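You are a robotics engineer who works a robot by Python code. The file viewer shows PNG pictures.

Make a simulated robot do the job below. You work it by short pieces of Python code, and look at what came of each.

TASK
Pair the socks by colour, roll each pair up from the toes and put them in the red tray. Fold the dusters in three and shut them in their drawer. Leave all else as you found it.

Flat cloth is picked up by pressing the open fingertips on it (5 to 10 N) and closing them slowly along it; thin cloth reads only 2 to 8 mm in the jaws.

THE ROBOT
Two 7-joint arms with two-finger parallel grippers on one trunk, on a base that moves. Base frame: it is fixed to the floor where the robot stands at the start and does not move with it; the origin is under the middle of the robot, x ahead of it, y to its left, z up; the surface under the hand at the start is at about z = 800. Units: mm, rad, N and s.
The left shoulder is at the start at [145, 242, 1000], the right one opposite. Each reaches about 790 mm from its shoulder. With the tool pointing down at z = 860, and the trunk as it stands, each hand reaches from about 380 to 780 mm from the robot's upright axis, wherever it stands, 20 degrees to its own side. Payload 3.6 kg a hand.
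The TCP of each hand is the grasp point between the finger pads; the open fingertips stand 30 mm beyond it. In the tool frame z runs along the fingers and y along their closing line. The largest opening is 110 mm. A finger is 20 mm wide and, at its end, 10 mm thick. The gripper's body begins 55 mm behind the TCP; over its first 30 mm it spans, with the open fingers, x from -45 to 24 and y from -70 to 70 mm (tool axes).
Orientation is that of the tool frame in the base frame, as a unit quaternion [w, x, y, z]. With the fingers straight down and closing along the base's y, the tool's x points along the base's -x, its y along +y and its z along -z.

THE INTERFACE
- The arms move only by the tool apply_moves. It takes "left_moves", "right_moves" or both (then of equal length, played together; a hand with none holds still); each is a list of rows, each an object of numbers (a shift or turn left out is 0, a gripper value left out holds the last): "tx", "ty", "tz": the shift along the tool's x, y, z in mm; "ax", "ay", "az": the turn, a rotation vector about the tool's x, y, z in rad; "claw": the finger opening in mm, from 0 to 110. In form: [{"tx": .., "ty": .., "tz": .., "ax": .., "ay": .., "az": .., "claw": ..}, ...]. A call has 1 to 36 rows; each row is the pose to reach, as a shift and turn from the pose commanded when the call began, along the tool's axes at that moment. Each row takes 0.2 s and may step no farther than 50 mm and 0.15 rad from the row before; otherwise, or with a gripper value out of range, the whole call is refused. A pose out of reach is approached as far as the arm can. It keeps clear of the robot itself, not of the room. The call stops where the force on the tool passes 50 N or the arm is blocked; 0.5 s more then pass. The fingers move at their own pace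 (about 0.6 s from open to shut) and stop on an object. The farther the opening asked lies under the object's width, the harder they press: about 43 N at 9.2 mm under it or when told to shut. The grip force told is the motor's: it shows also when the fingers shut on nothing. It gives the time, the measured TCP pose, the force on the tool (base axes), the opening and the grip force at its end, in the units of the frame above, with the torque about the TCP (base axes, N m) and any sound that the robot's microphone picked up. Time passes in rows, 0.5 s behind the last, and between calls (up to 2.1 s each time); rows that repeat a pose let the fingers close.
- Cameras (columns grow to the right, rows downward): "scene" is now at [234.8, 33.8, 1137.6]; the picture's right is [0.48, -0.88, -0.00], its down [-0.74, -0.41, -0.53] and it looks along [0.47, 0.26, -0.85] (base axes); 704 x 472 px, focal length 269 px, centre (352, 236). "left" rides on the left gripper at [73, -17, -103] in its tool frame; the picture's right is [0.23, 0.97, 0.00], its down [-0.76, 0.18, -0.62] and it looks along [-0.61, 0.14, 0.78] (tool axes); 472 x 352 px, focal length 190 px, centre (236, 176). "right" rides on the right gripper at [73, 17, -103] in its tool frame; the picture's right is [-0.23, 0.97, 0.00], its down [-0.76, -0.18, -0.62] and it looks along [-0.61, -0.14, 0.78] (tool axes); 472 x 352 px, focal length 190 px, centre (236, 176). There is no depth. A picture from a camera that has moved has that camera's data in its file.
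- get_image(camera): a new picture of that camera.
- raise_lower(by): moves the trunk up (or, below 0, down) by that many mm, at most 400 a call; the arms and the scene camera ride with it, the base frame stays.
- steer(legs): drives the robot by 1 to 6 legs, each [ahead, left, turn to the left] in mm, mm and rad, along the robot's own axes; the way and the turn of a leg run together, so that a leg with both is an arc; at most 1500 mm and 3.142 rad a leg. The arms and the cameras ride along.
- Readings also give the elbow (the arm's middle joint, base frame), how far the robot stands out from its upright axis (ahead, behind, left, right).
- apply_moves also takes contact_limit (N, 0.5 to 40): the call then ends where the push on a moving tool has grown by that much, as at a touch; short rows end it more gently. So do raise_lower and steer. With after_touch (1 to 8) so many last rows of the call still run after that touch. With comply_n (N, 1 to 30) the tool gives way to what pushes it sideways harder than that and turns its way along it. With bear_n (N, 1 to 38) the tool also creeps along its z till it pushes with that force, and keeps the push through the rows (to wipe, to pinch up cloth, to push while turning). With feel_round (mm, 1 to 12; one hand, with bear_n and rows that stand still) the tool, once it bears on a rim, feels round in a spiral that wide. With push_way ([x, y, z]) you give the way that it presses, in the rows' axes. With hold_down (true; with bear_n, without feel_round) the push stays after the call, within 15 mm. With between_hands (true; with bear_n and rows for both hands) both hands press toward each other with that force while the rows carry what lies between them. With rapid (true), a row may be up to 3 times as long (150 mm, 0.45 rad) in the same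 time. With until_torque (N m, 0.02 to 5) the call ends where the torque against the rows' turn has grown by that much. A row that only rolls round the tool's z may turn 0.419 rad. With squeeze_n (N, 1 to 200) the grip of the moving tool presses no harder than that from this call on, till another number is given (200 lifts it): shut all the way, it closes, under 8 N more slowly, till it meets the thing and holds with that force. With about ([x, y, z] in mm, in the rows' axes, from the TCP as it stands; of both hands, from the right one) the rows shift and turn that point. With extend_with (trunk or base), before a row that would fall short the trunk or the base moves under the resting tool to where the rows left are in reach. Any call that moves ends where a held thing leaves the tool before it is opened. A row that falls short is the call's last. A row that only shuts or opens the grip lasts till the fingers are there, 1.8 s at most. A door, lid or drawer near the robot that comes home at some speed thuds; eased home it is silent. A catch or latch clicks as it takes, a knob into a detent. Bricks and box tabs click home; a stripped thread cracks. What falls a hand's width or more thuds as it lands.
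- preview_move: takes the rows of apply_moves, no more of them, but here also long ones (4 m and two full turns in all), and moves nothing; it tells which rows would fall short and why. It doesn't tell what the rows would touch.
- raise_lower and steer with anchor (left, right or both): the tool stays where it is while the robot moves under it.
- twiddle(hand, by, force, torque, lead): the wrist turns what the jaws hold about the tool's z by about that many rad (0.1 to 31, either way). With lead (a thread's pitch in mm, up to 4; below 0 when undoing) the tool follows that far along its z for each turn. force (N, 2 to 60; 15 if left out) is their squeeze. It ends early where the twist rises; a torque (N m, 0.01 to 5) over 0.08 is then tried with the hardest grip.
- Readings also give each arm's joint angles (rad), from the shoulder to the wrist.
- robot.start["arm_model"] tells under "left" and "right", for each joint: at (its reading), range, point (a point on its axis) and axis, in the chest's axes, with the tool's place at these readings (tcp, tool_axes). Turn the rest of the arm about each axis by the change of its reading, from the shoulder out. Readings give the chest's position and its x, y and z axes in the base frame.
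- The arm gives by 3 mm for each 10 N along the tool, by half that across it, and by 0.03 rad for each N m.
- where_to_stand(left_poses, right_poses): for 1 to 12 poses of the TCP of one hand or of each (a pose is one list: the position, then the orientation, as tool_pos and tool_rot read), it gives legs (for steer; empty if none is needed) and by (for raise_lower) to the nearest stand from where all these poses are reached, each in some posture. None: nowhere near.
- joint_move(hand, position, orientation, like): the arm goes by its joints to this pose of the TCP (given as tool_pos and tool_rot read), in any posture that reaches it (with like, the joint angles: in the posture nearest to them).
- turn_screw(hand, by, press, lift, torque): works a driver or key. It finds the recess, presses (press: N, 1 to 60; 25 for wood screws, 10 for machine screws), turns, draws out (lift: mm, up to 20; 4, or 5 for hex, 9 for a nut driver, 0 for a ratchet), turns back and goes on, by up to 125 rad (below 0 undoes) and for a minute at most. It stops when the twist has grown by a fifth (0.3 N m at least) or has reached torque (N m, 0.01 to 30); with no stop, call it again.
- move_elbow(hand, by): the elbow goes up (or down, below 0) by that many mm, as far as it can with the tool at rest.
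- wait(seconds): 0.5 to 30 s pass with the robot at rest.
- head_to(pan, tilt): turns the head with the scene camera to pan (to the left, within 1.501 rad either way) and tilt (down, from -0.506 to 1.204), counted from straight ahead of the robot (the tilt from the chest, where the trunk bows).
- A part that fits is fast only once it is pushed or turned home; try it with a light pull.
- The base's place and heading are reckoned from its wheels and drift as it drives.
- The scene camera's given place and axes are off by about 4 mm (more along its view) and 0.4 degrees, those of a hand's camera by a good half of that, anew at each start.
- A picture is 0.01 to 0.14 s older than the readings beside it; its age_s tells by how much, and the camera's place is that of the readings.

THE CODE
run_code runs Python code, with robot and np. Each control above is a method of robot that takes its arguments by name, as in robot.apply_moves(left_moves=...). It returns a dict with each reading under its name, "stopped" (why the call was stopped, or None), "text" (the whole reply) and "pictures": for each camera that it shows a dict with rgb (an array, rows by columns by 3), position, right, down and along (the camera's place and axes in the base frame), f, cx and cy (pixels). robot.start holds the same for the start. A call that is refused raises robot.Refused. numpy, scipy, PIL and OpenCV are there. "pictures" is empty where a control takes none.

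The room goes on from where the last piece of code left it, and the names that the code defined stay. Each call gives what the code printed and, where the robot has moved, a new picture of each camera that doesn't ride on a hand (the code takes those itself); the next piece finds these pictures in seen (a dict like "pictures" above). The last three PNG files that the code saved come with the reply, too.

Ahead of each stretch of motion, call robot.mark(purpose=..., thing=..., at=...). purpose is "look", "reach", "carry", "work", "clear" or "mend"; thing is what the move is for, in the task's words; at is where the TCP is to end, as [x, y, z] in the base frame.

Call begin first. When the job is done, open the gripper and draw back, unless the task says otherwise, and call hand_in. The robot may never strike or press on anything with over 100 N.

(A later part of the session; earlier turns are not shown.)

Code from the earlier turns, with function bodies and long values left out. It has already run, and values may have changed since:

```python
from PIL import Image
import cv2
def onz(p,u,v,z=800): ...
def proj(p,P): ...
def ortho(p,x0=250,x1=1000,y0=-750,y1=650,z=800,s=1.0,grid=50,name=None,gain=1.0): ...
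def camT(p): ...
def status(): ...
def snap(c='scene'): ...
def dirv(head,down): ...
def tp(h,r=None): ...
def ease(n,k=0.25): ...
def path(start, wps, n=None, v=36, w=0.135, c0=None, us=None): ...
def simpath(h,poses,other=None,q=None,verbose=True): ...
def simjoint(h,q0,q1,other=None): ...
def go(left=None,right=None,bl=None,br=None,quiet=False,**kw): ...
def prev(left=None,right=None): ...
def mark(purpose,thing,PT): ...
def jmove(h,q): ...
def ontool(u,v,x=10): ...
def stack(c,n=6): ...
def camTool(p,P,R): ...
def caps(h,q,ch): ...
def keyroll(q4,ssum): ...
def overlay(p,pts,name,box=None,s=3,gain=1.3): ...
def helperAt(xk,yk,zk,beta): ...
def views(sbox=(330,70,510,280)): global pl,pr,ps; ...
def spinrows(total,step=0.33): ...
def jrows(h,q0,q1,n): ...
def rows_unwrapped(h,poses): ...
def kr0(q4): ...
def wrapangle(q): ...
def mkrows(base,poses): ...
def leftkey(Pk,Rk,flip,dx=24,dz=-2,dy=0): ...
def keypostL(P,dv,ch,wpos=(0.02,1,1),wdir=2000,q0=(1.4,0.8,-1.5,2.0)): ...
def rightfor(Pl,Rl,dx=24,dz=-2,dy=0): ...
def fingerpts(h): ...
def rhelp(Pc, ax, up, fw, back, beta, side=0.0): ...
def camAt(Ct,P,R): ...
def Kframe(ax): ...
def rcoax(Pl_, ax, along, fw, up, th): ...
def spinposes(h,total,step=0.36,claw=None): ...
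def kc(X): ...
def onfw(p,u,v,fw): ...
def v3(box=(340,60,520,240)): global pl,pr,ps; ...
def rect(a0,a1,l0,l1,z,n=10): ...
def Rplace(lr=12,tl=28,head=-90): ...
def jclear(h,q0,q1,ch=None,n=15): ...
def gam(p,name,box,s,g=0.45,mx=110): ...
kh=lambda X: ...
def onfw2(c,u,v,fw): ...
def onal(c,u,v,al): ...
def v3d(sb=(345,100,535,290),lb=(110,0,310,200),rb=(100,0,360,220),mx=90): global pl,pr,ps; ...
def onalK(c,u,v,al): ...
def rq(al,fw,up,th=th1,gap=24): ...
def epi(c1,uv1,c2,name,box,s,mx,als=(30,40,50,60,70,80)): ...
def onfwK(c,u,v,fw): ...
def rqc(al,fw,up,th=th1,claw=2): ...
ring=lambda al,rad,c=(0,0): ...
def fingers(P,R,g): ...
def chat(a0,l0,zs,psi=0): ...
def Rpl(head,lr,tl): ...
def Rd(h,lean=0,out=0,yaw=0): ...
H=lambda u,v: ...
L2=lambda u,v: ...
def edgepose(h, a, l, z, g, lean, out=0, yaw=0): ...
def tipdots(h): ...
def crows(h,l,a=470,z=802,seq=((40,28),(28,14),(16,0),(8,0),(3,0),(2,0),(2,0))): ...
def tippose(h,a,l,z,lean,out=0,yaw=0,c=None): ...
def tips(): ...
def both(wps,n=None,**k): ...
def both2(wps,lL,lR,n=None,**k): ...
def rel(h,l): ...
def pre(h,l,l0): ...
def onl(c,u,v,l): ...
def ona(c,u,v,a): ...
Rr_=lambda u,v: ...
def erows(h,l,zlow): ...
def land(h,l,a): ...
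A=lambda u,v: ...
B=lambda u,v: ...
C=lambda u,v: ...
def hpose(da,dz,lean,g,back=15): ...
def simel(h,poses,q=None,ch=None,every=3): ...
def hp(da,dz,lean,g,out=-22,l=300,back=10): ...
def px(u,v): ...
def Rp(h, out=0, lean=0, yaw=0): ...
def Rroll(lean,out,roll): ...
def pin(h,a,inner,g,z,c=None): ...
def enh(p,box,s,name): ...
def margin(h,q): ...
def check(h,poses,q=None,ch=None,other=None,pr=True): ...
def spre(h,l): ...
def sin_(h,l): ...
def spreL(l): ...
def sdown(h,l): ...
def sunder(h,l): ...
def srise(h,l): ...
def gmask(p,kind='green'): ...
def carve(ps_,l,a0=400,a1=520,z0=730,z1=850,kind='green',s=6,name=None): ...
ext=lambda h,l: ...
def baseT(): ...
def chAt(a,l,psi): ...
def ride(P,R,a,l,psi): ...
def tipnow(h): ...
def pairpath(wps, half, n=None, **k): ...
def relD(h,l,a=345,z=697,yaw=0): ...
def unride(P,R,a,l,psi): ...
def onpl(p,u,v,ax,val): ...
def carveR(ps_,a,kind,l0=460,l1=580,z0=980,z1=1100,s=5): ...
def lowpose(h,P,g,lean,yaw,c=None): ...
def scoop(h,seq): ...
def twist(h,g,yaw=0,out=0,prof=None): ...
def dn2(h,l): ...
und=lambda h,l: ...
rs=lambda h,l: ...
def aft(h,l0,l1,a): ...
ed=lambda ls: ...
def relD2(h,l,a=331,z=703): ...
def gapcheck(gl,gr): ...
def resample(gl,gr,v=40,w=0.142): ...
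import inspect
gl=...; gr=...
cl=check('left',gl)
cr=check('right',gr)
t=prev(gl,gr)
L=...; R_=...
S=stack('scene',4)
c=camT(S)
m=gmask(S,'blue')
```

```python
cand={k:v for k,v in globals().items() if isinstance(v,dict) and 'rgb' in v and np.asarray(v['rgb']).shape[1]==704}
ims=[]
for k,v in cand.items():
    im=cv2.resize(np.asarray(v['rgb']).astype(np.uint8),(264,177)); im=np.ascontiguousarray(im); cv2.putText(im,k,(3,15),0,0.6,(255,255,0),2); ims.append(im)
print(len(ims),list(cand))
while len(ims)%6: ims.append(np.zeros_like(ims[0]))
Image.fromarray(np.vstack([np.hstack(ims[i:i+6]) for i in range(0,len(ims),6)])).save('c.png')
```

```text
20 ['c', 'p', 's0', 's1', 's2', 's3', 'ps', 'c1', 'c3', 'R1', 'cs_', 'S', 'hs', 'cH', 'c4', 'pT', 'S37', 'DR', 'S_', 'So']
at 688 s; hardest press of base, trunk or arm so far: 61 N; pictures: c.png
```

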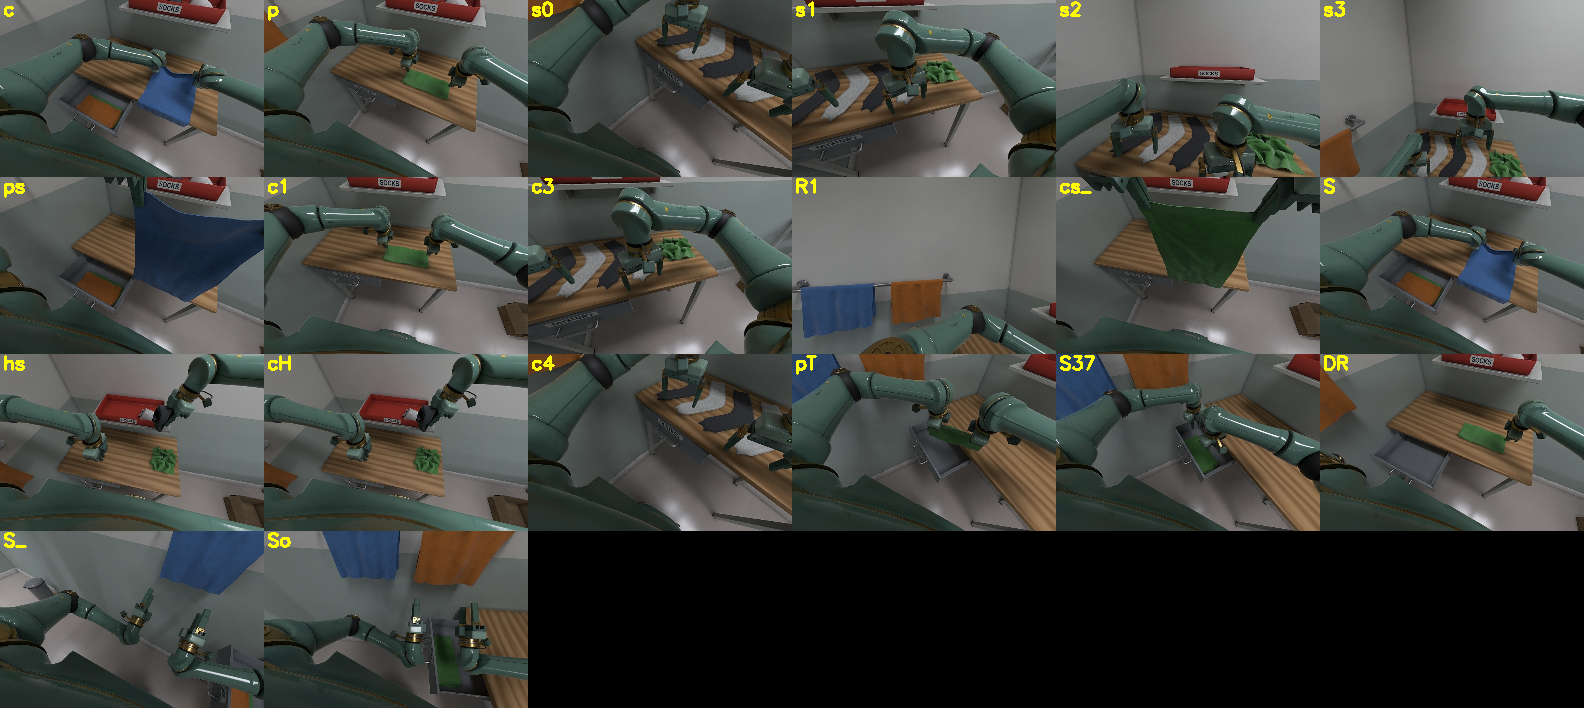

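```python
gl,gr=pairpath([(778,-71,866,50,0)],120,v=16,w=0.12)
cl=check('left',gl); cr=check('right',gr); t=prev(gl,gr); print(len(gl))
if cl[1]<1 and cr[1]<1 and cl[3]>-0.1 and cr[3]>-0.1 and 'every row' in t and len(gl)<=36:
    mark('work','blue duster',gl[-1][0]); go(gl,gr)
    S=stack('scene',3)
    ortho(camT(S),400,860,-280,140,802,2.5,50,'o.png',1.5)
    overlay(S,[],'z.png',(340,160,560,360),5,1.5)
```

```text
chk left 2 err 0.0 jmargin (0.73, 2) q2min 0.33 swivel (3, 3, 3) {'table': 68} [ 1.53  0.33 -1.71  1.29  0.83 -1.1   0.1 ]
chk right 2 err 0.0 jmargin (0.87, 3) q2min 0.47 swivel (3, 3, 3) {'table': 68} [ 1.51  0.47 -1.7   1.41  0.82 -1.15  0.15]
preview: every row is in reach
2
t 688.7 stopped: None
left T [755.8  48.4 885.7] F [-0.3 -1.3 -0.1] gap 1.9 grip 21.1 q [ 1.53  0.32 -1.73  1.29  0.84 -1.1   0.11] elb [ 428.  259. 1089.]
right T [ 755.4 -191.8  886.1] F [ 1.1  1.3 -0.1] gap 2.4 grip 22.5 q [ 1.51  0.47 -1.69  1.42  0.82 -1.15  0.15] elb [ 439. -413. 1086.]
["left joints allow a turn about the tool's z of: [3.491, -4.014]", "right joints allow a turn about the tool's z of: [4.189, -3.665]", 'hardest press of base, trunk or arm so far: 61 N', 'stops so far: 1']
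at 689 s; hardest press of base, trunk or arm so far: 61 N; pictures: scene, o.png, z.png
```

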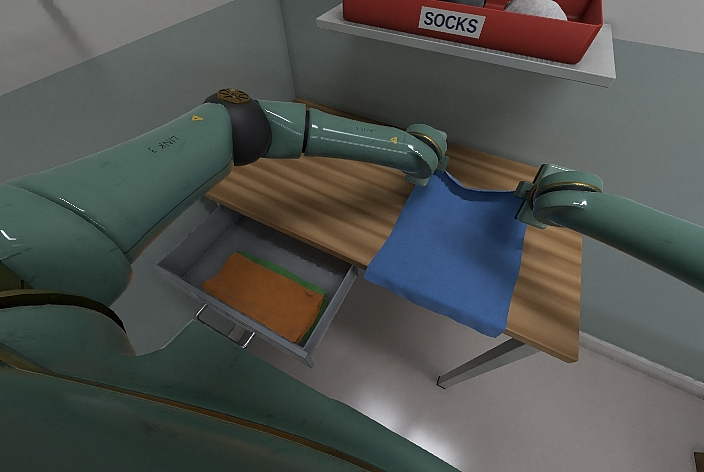

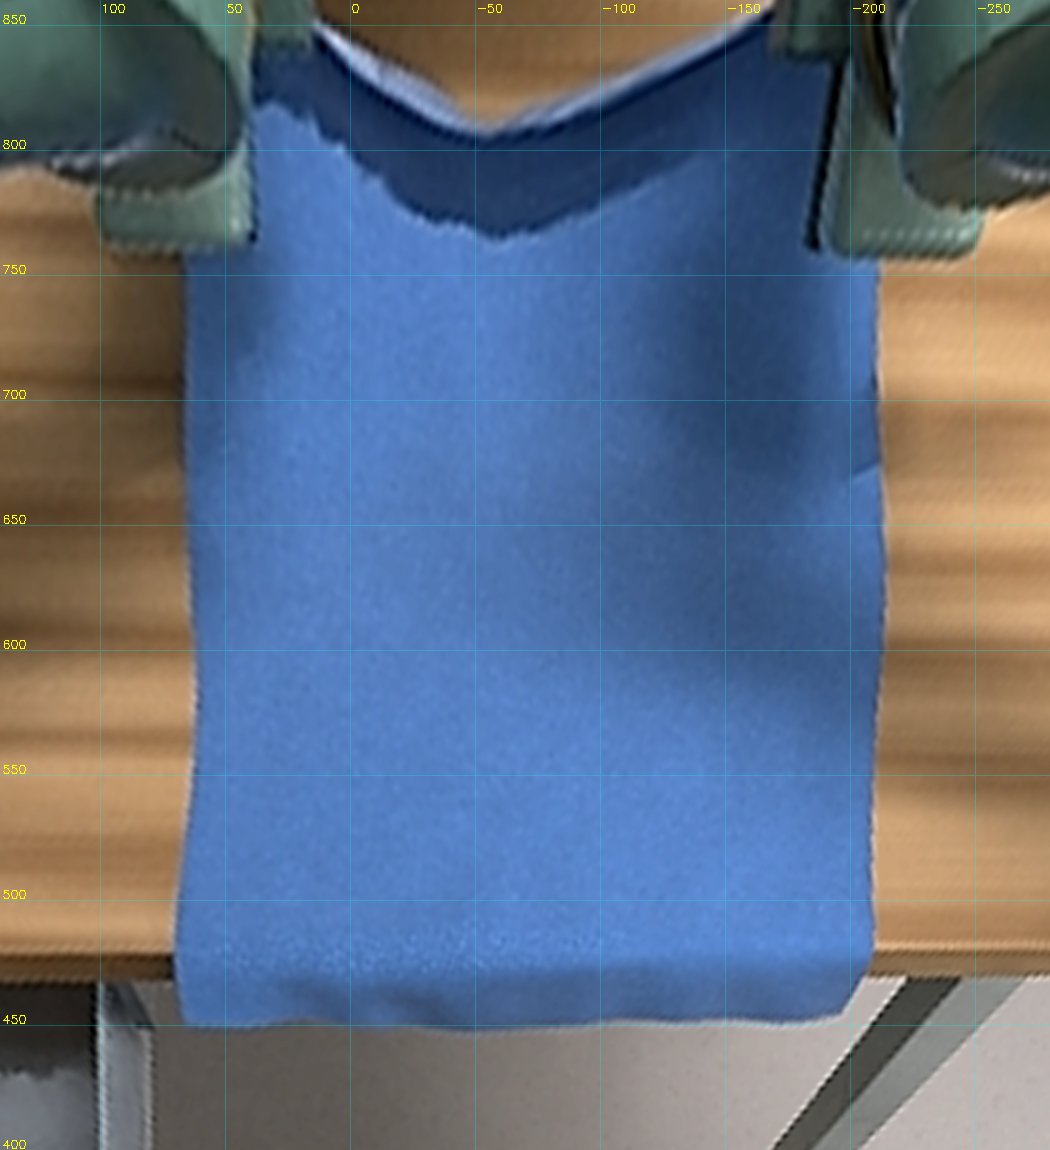

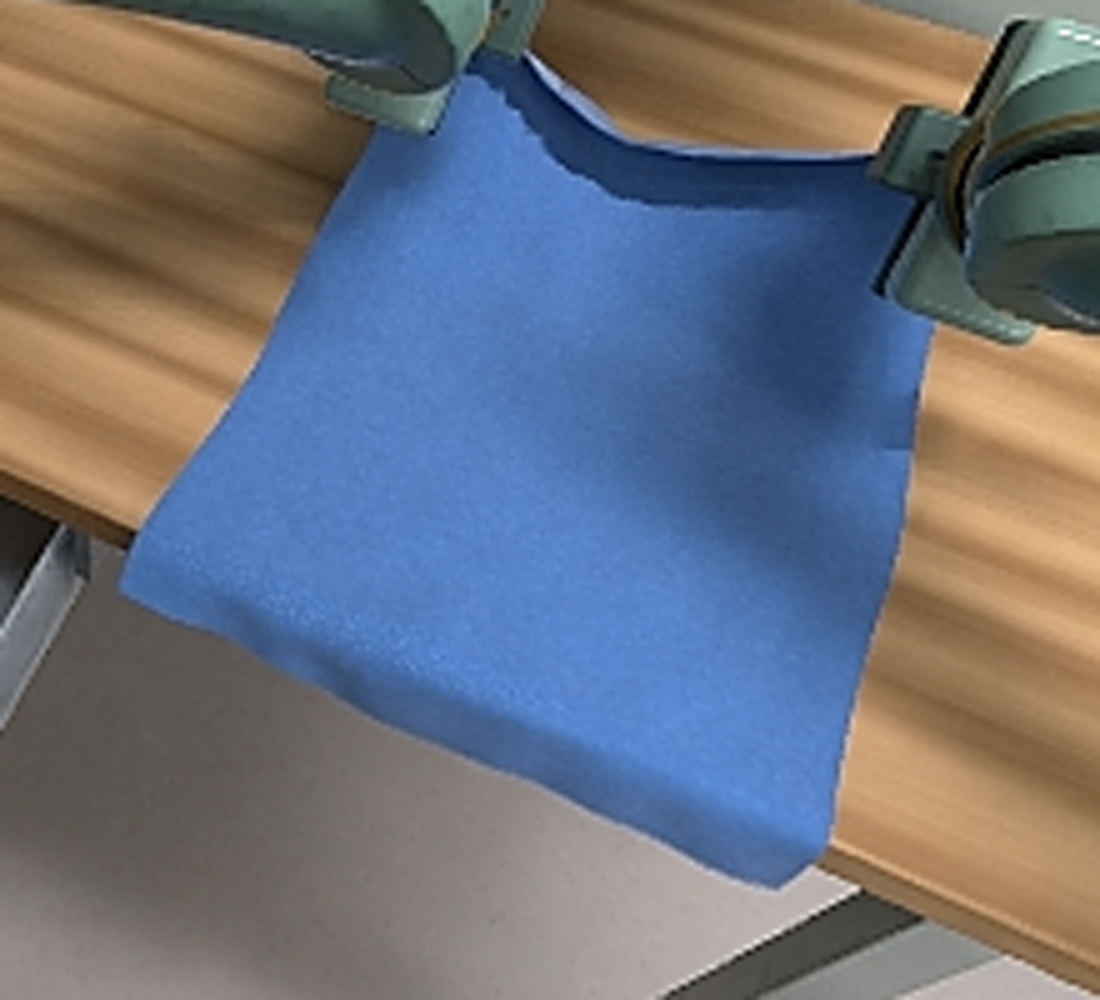

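```python
g0l,g0r=pairpath([(787,-71,866,50,1.4)],120,n=1)
# continue from the turning point
keep=(tipnow,tp)
_tp=tp
def tp(h): return (g0l if h=='left' else g0r)[-1][:2]
try:
    g1l,g1r=pairpath([(742,-71,892,48,0.8),(688,-72,899,46,0),(640,-73,872,45,-0.8),(611,-74,829,45,-1.4)],120,v=26,w=0.12)
finally:
    tp=_tp
gl=g0l+g0l+g1l; gr=g0r+g0r+g1r
cl=check('left',gl); cr=check('right',gr); t=prev(gl,gr); print(len(gl),[x[0].round() for x in gl])
if cl[1]<1 and cr[1]<1 and cl[3]>-0.1 and cr[3]>-0.1 and 'every row' in t and len(gl)<=36:
    mark('work','blue duster',gl[-1][0]); go(gl,gr)
    S=stack('scene',3);L=snap('left');R_=snap('right')
    ortho(camT(S),400,800,-280,140,806,2.5,50,'o.png',1.5)
    Image.fromarray(np.hstack([L['rgb'],R_['rgb']])).resize((1888,704)).save('h.png')
    print(tipnow('left'),tipnow('right'))
```

```text
chk left 13 err 0.0 jmargin (0.57, 4) q2min 0.3 swivel (1, 4, 1) {'table': 41} [ 1.45  0.53 -1.8   1.94  0.82 -1.53  0.53]
chk right 13 err 0.0 jmargin (0.48, 4) q2min 0.45 swivel (0, 3, 0) {'table': 41} [ 1.41  0.65 -1.77  2.03  0.83 -1.64  0.62]
preview: every row is in reach
13 [array([761.,  48., 885.]), array([761.,  48., 885.]), array([755.,  48., 891.]), array([741.,  49., 901.]), array([722.,  49., 911.]), array([700.,  49., 916.]), array([677.,  48., 919.]), array([656.,  48., 918.]), array([635.,  48., 906.]), array([618.,  47., 891.]), array([604.,  47., 873.]), array([596.,  47., 858.]), array([593.,  46., 850.])]
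t 692.0 stopped: None
left T [592.2  46.1 849.7] F [-0.5 -1.   0.2] gap 1.9 grip 21.9 q [ 1.43  0.53 -1.79  1.94  0.81 -1.55  0.53] elb [ 396.  320. 1064.]
right T [ 586.3 -192.7  848.9] F [ 1.9  1.  -0.3] gap 2.4 grip 22.2 q [ 1.4   0.65 -1.78  2.04  0.81 -1.65  0.63] elb [ 405. -465. 1061.]
["left joints allow a turn about the tool's z of: [4.014, -3.84]", "right joints allow a turn about the tool's z of: [3.665, -4.189]", 'hardest press of base, trunk or arm so far: 61 N', 'stops so far: 1']
[613.52926627  45.71111465 828.65821389] [ 607.70181982 -193.26913513  827.84457455]
at 692 s; hardest press of base, trunk or arm so far: 61 N; pictures: scene, o.png, h.png
```

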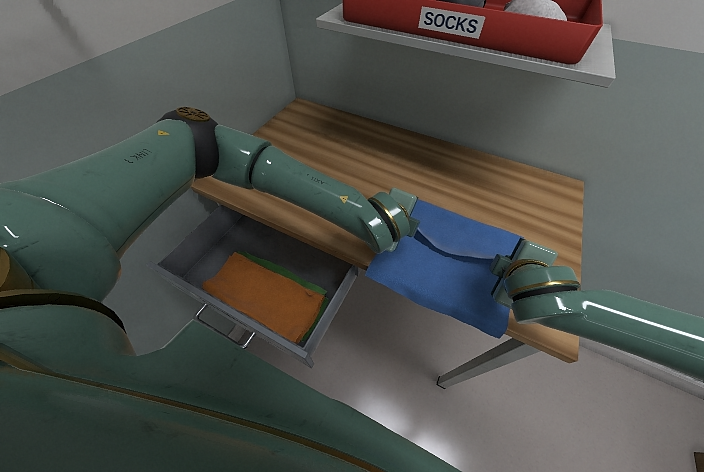

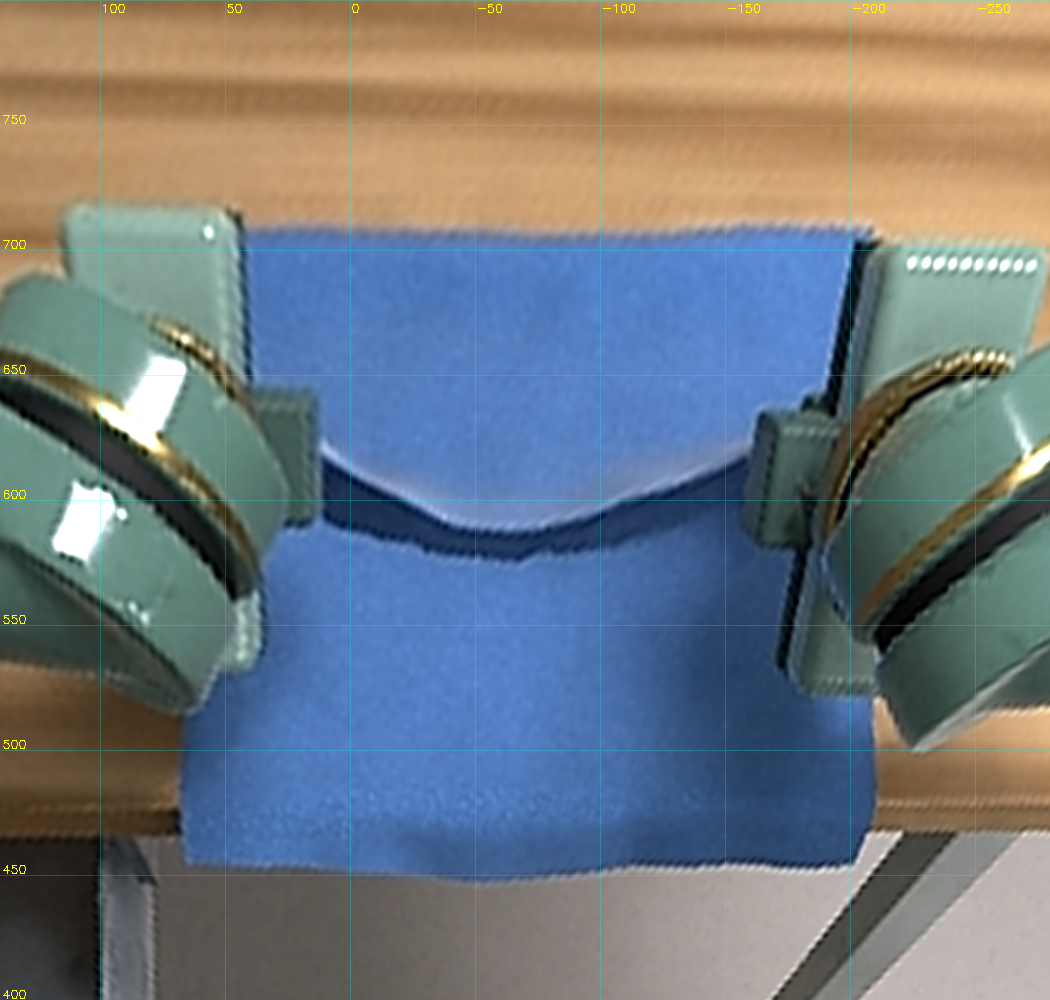

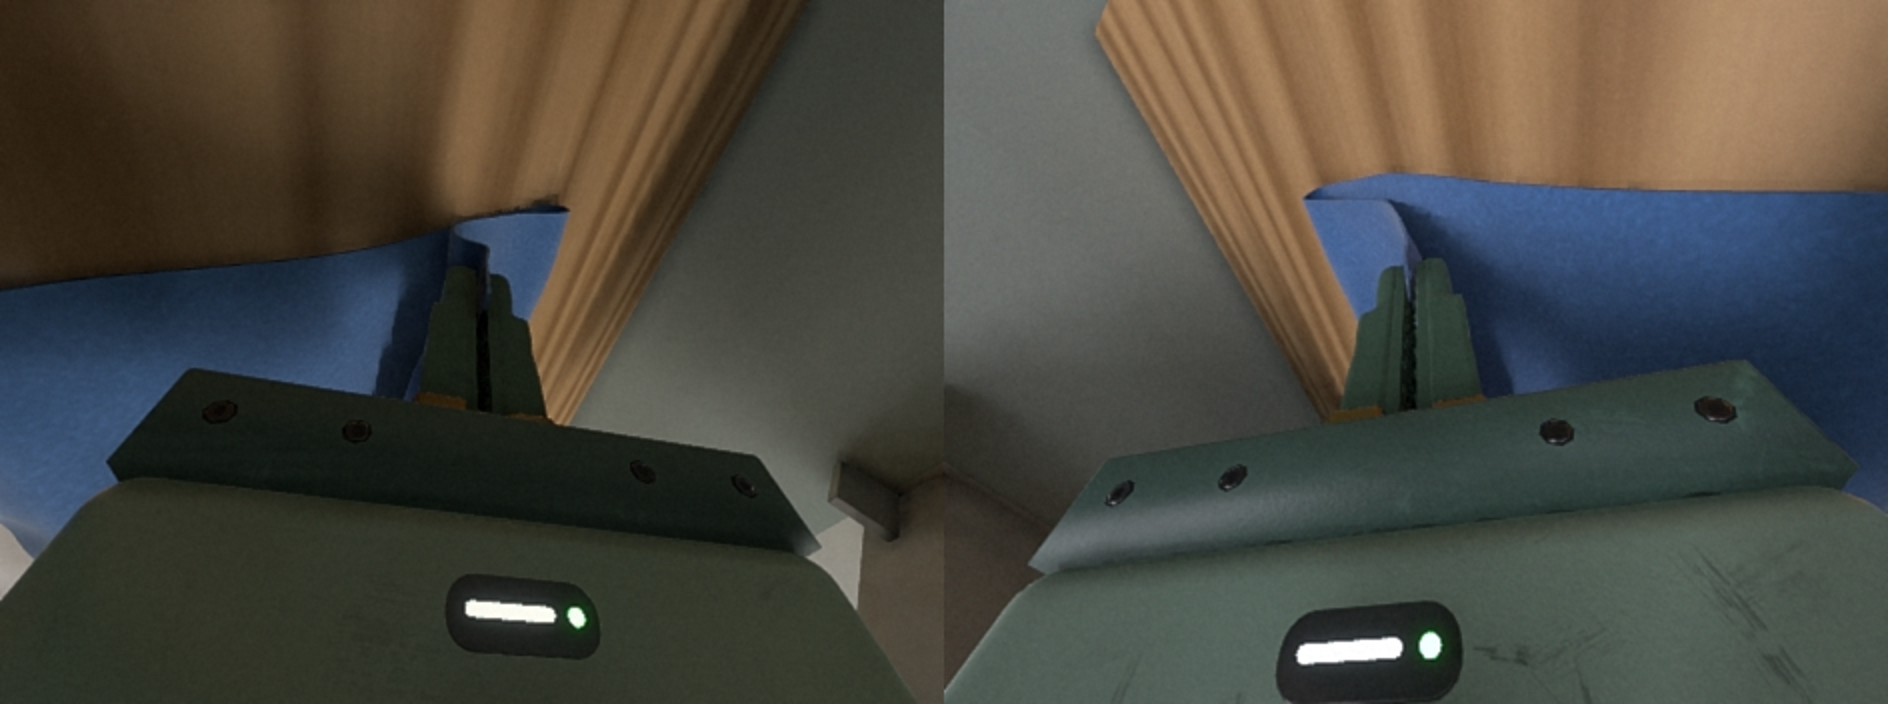

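```python
L=stack('left',3);R_=stack('right',3)
a=ortho(camT(L),520,760,-10,130,804,4,10,None,1.8); b=ortho(camT(R_),520,760,-280,-140,804,4,10,None,1.8)
Image.fromarray(np.hstack([a,b])).save('o.png'); print(camT(L)['position'],camT(R_)['position'])
overlay(L,[],'a.png',(170,80,310,180),8,1.8); overlay(R_,[],'b.png',(160,70,300,170),8,1.8)
```

```text
[508.7222787  121.37566954 910.6       ] [ 499.20562395 -263.26176141  910.2       ]
at 692 s; hardest press of base, trunk or arm so far: 61 N; pictures: o.png, a.png, b.png
```

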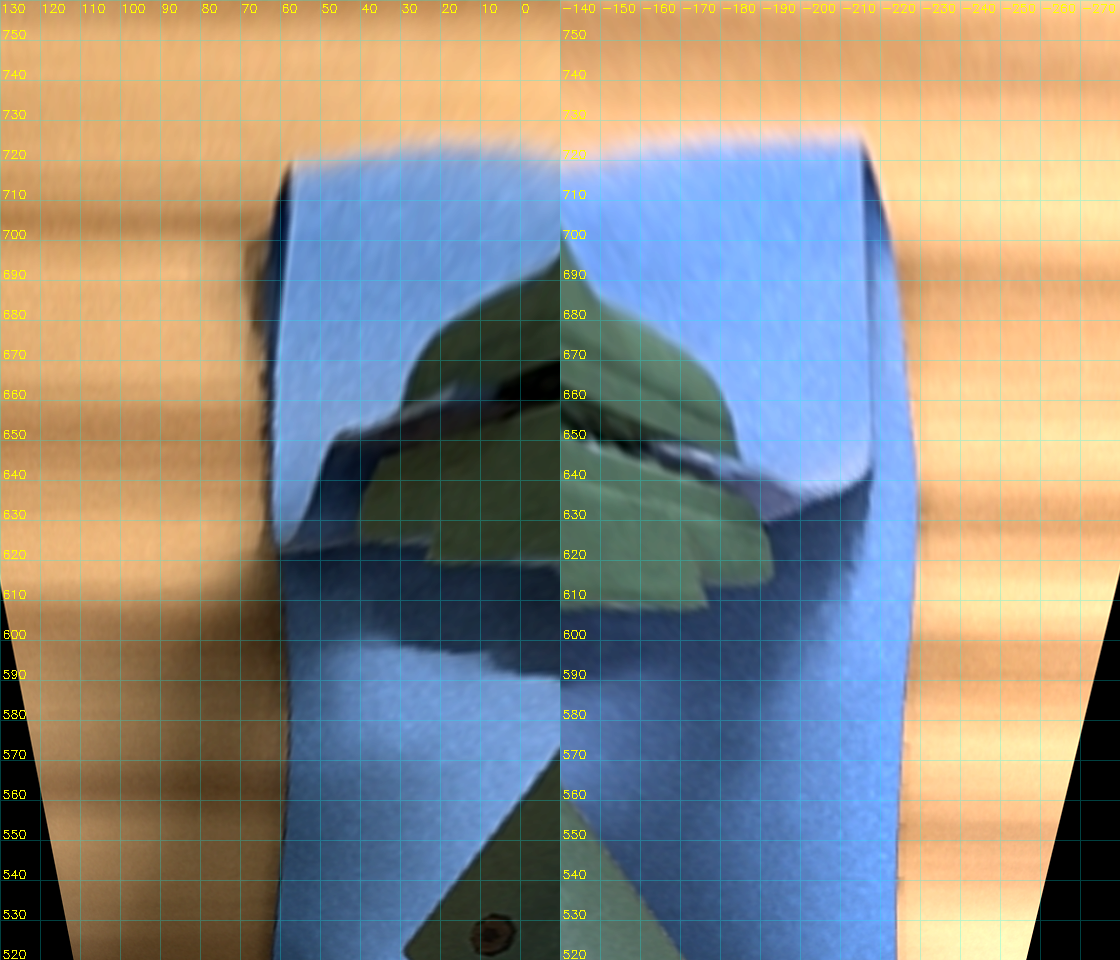

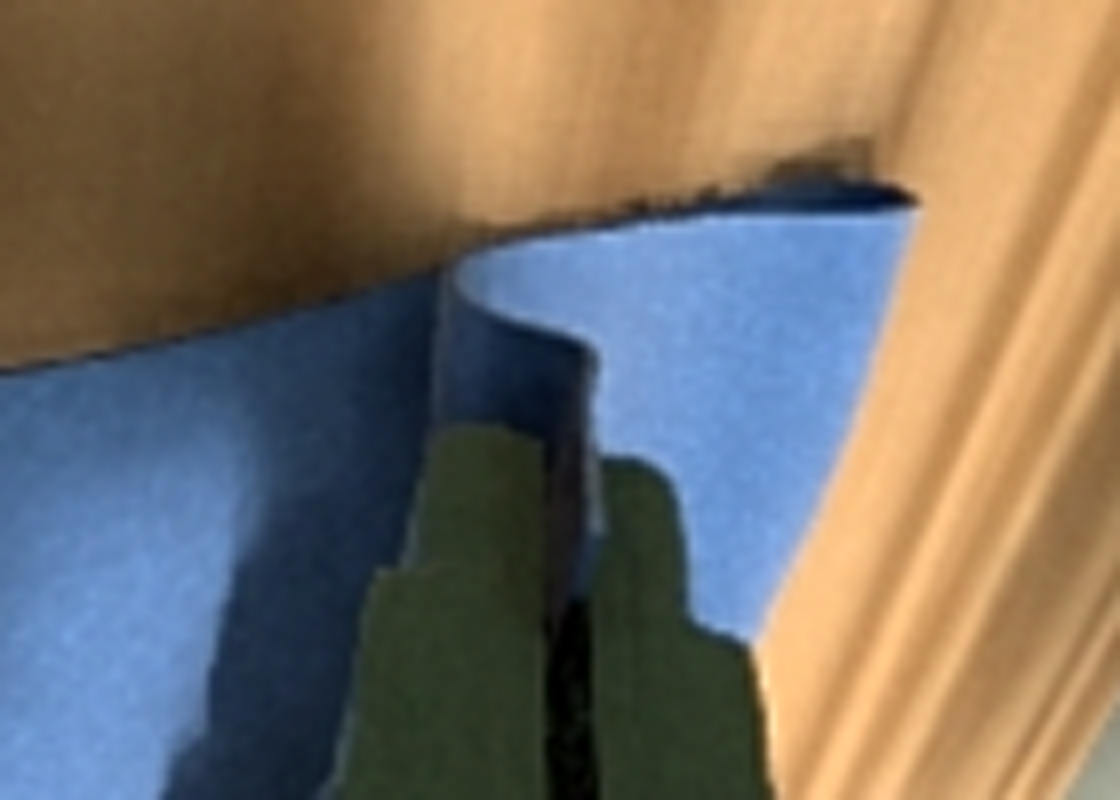

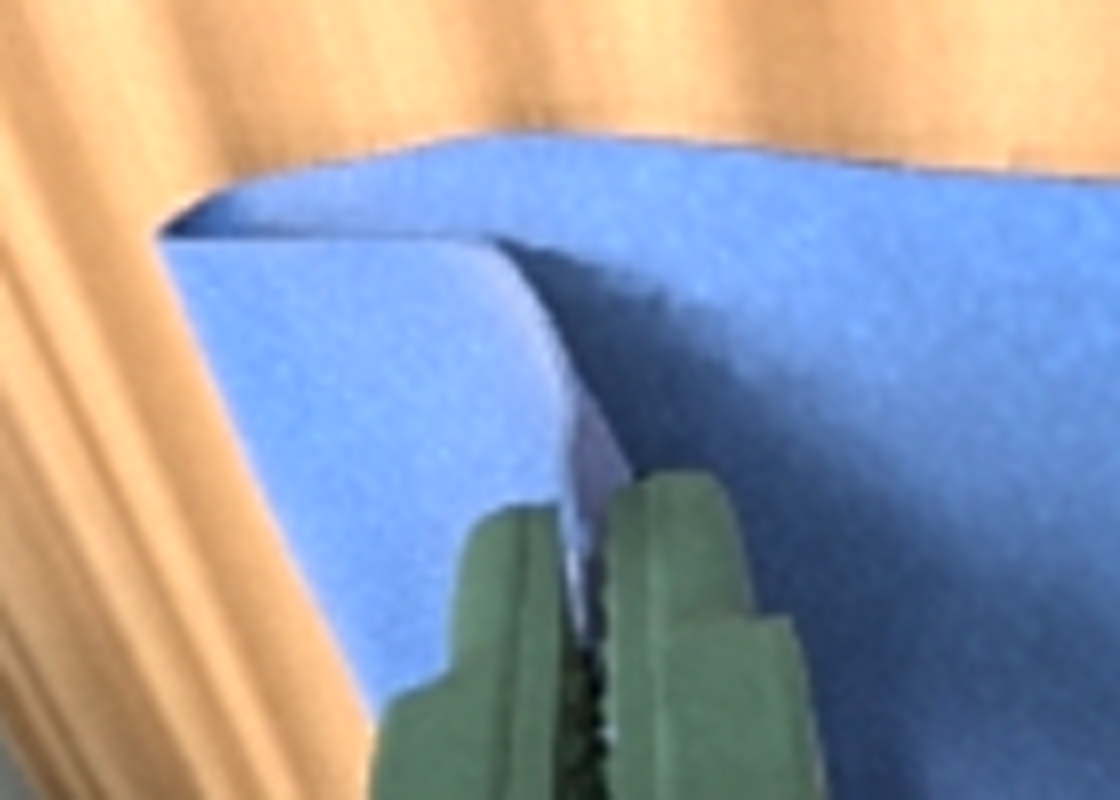

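```python
def rel2(h,l,da):
    return [(P+np.array([da,0,0]),R,c) for P,R,c in rel(h,l)]
G={}
for h,l,da,l2 in (('left',40.5,1,47),('right',-199.5,-4,-197)):
    t0=tipnow(h)
    A=[tippose(h,(t0[0]+602+da)/2,(t0[1]+l)/2,822,45,c=0),tippose(h,602+da,l,817,45,c=0),tippose(h,601.5+da,l,817,45,c=0)]
    A+=rel2(h,l,da)
    B=path(A[-1][:2],[edgepose(h,530,(l+l2)/2,838,40,42),edgepose(h,490,l2,836,50,40)],c0=28,n=4)
    G[h]=A+B
gl,gr=G['left'],G['right']
cl=check('left',gl); cr=check('right',gr); t=prev(gl,gr); gapcheck(gl,gr); print(len(gl),[(x[0].round(),x[2]) for x in gl])
if cl[1]<1 and cr[1]<1 and cl[3]>-0.1 and cr[3]>-0.1 and 'every row' in t and len(gl)<=36:
    mark('work','blue duster',gl[2][0]); go(gl[:3],gr[:3])
    mark('clear','blue duster',gl[-1][0]); go(gl[3:],gr[3:],squeeze_n=200)
    S=stack('scene',3);L=stack('left',3);R_=stack('right',3)
    ortho(camT(S),400,800,-280,140,806,2.5,50,'o.png',1.5)
    a=ortho(camT(L),420,740,-30,130,804,3,10,None,1.8); b=ortho(camT(R_),420,740,-280,-120,804,3,10,None,1.8)
    Image.fromarray(np.hstack([a,b])).save('o2.png')
    Image.fromarray(np.hstack([L['rgb'],R_['rgb']])).resize((1888,704)).save('h.png')
```

```text
chk left 12 err 0.0 jmargin (0.22, 4) q2min 0.51 swivel (-4, 0, -4) {'table': 29} [ 1.41  0.58 -1.78  2.3   1.05 -1.95  0.82]
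chk right 12 err 0.0 jmargin (0.13, 4) q2min 0.67 swivel (-4, 1, -4) {'table': 29} [ 1.38  0.72 -1.77  2.38  1.03 -1.97  0.84]
preview: every row is in reach
armgap 120 max turn 0.025
12 [(array([587.,  43., 843.]), 0), (array([582.,  40., 838.]), 0), (array([581.,  40., 838.]), 0), (array([581.,  40., 840.]), 14), (array([581.,  40., 842.]), 18), (array([578.,  40., 844.]), 18), (array([570.,  40., 848.]), 22), (array([556.,  40., 861.]), 28), (array([544.,  42., 868.]), np.float64(32.79512280233017)), (array([524.,  44., 874.]), np.float64(40.16452745155036)), (array([504.,  46., 875.]), np.float64(46.13555255381459)), (array([490.,  47., 875.]), np.float64(50.0))]
t 693.0 stopped: None
left T [581.3  40.8 838.5] F [-0.3 -0.7  0.4] gap 1.9 grip 21.0 q [ 1.42  0.51 -1.82  1.95  0.8  -1.58  0.6 ] elb [ 398.  314. 1058.]
right T [ 576.4 -199.8  838.1] F [ 1.1  0.9 -0.5] gap 2.4 grip 22.7 q [ 1.38  0.68 -1.79  2.06  0.77 -1.62  0.62] elb [ 399. -473. 1057.]
["left joints allow a turn about the tool's z of: [4.189, -3.665]", "right joints allow a turn about the tool's z of: [3.84, -4.189]", 'hardest press of base, trunk or arm so far: 61 N', 'stops so far: 1']
t 695.3 stopped: None
left T [489.9  47.6 875.1] F [-0.1 -1.1  0. ] gap 49.9 grip 0.1 q [ 1.42  0.58 -1.78  2.3   1.06 -1.95  0.82] elb [ 389.  333. 1063.]
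right T [ 489.7 -196.8  874.5] F [ 1.2  1.  -0.4] gap 50.6 grip 0.1 q [ 1.4   0.72 -1.79  2.38  1.02 -1.97  0.86] elb [ 396. -481. 1064.]
["left joints allow a turn about the tool's z of: [4.363, -3.491]", "right joints allow a turn about the tool's z of: [3.491, -4.363]", 'hardest press of base, trunk or arm so far: 61 N', 'stops so far: 1']
at 695 s; hardest press of base, trunk or arm so far: 61 N; pictures: scene, o.png, o2.png, h.png
```

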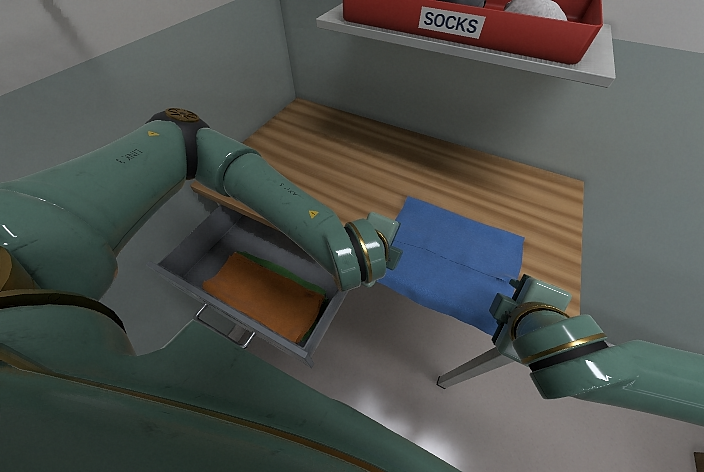

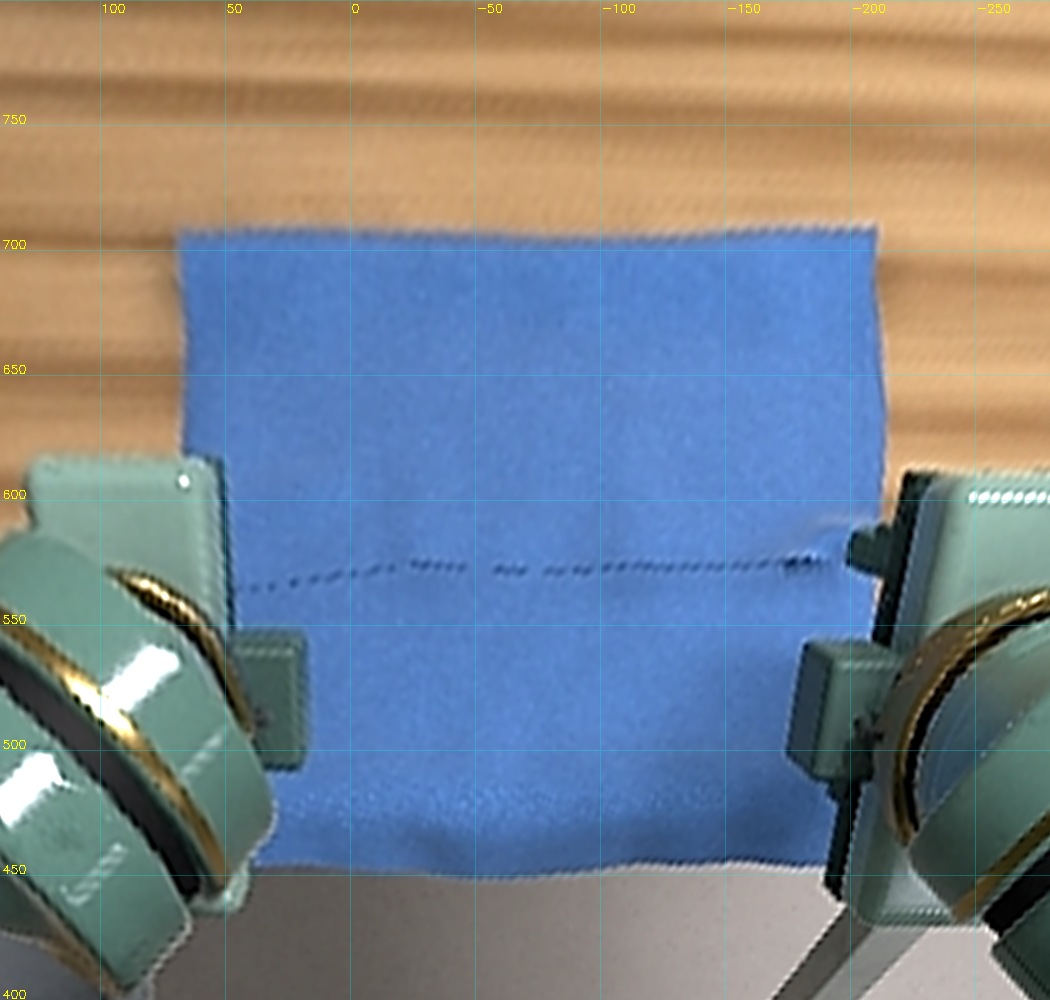

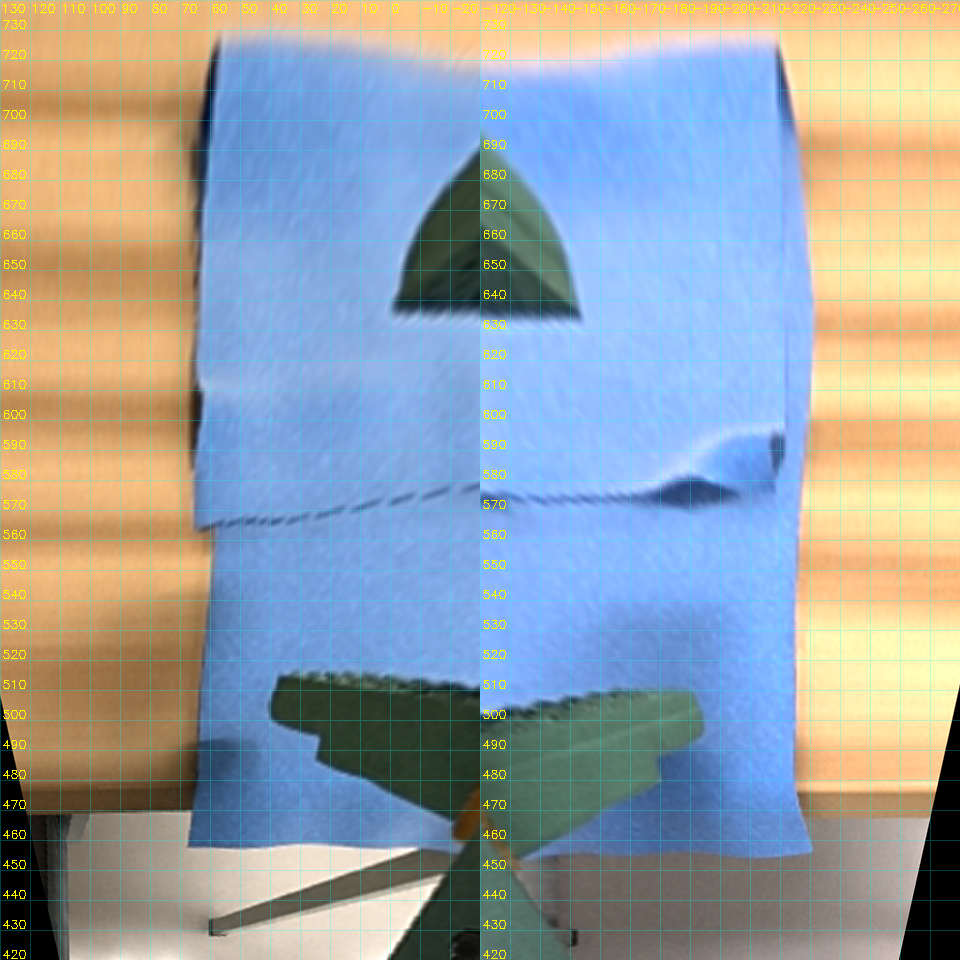

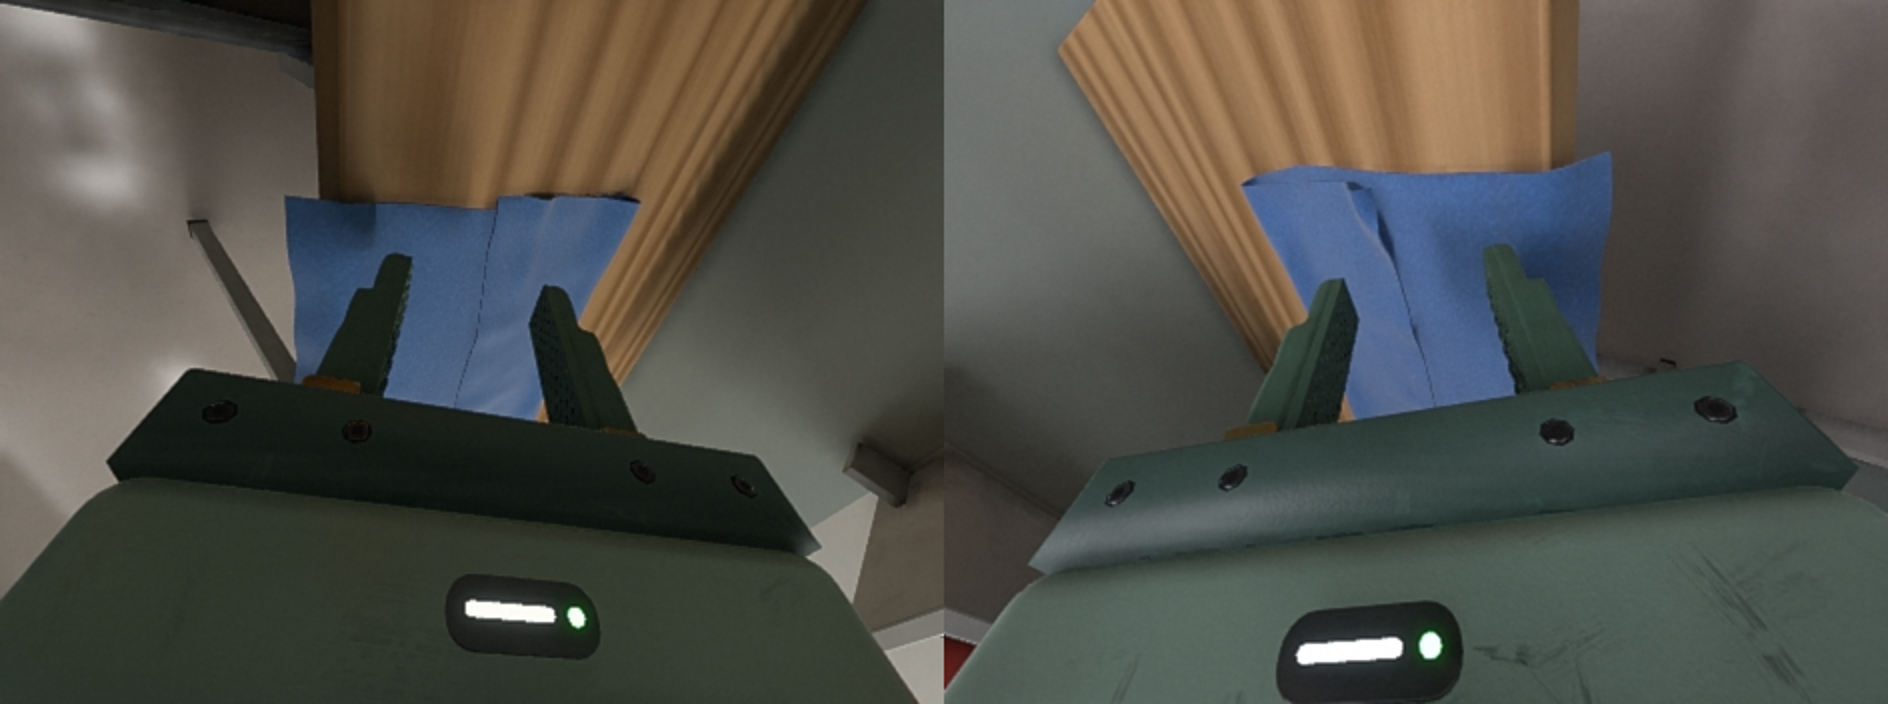

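```python
R_=stack('right',6); L=stack('left',6); S=stack('scene',6)
overlay(R_,[],'b.png',(140,60,350,190),6,1.8)
overlay(S,[],'z.png',(450,230,550,310),10,1.8)
overlay(L,[],'a.png',(125,70,335,200),6,1.8)
print(camT(L)['position'],camT(R_)['position'])
```

```text
[411.47223286 121.09534089 943.8       ] [ 410.23207207 -269.71134022  943.2       ]
at 695 s; hardest press of base, trunk or arm so far: 61 N; pictures: b.png, z.png, a.png
```

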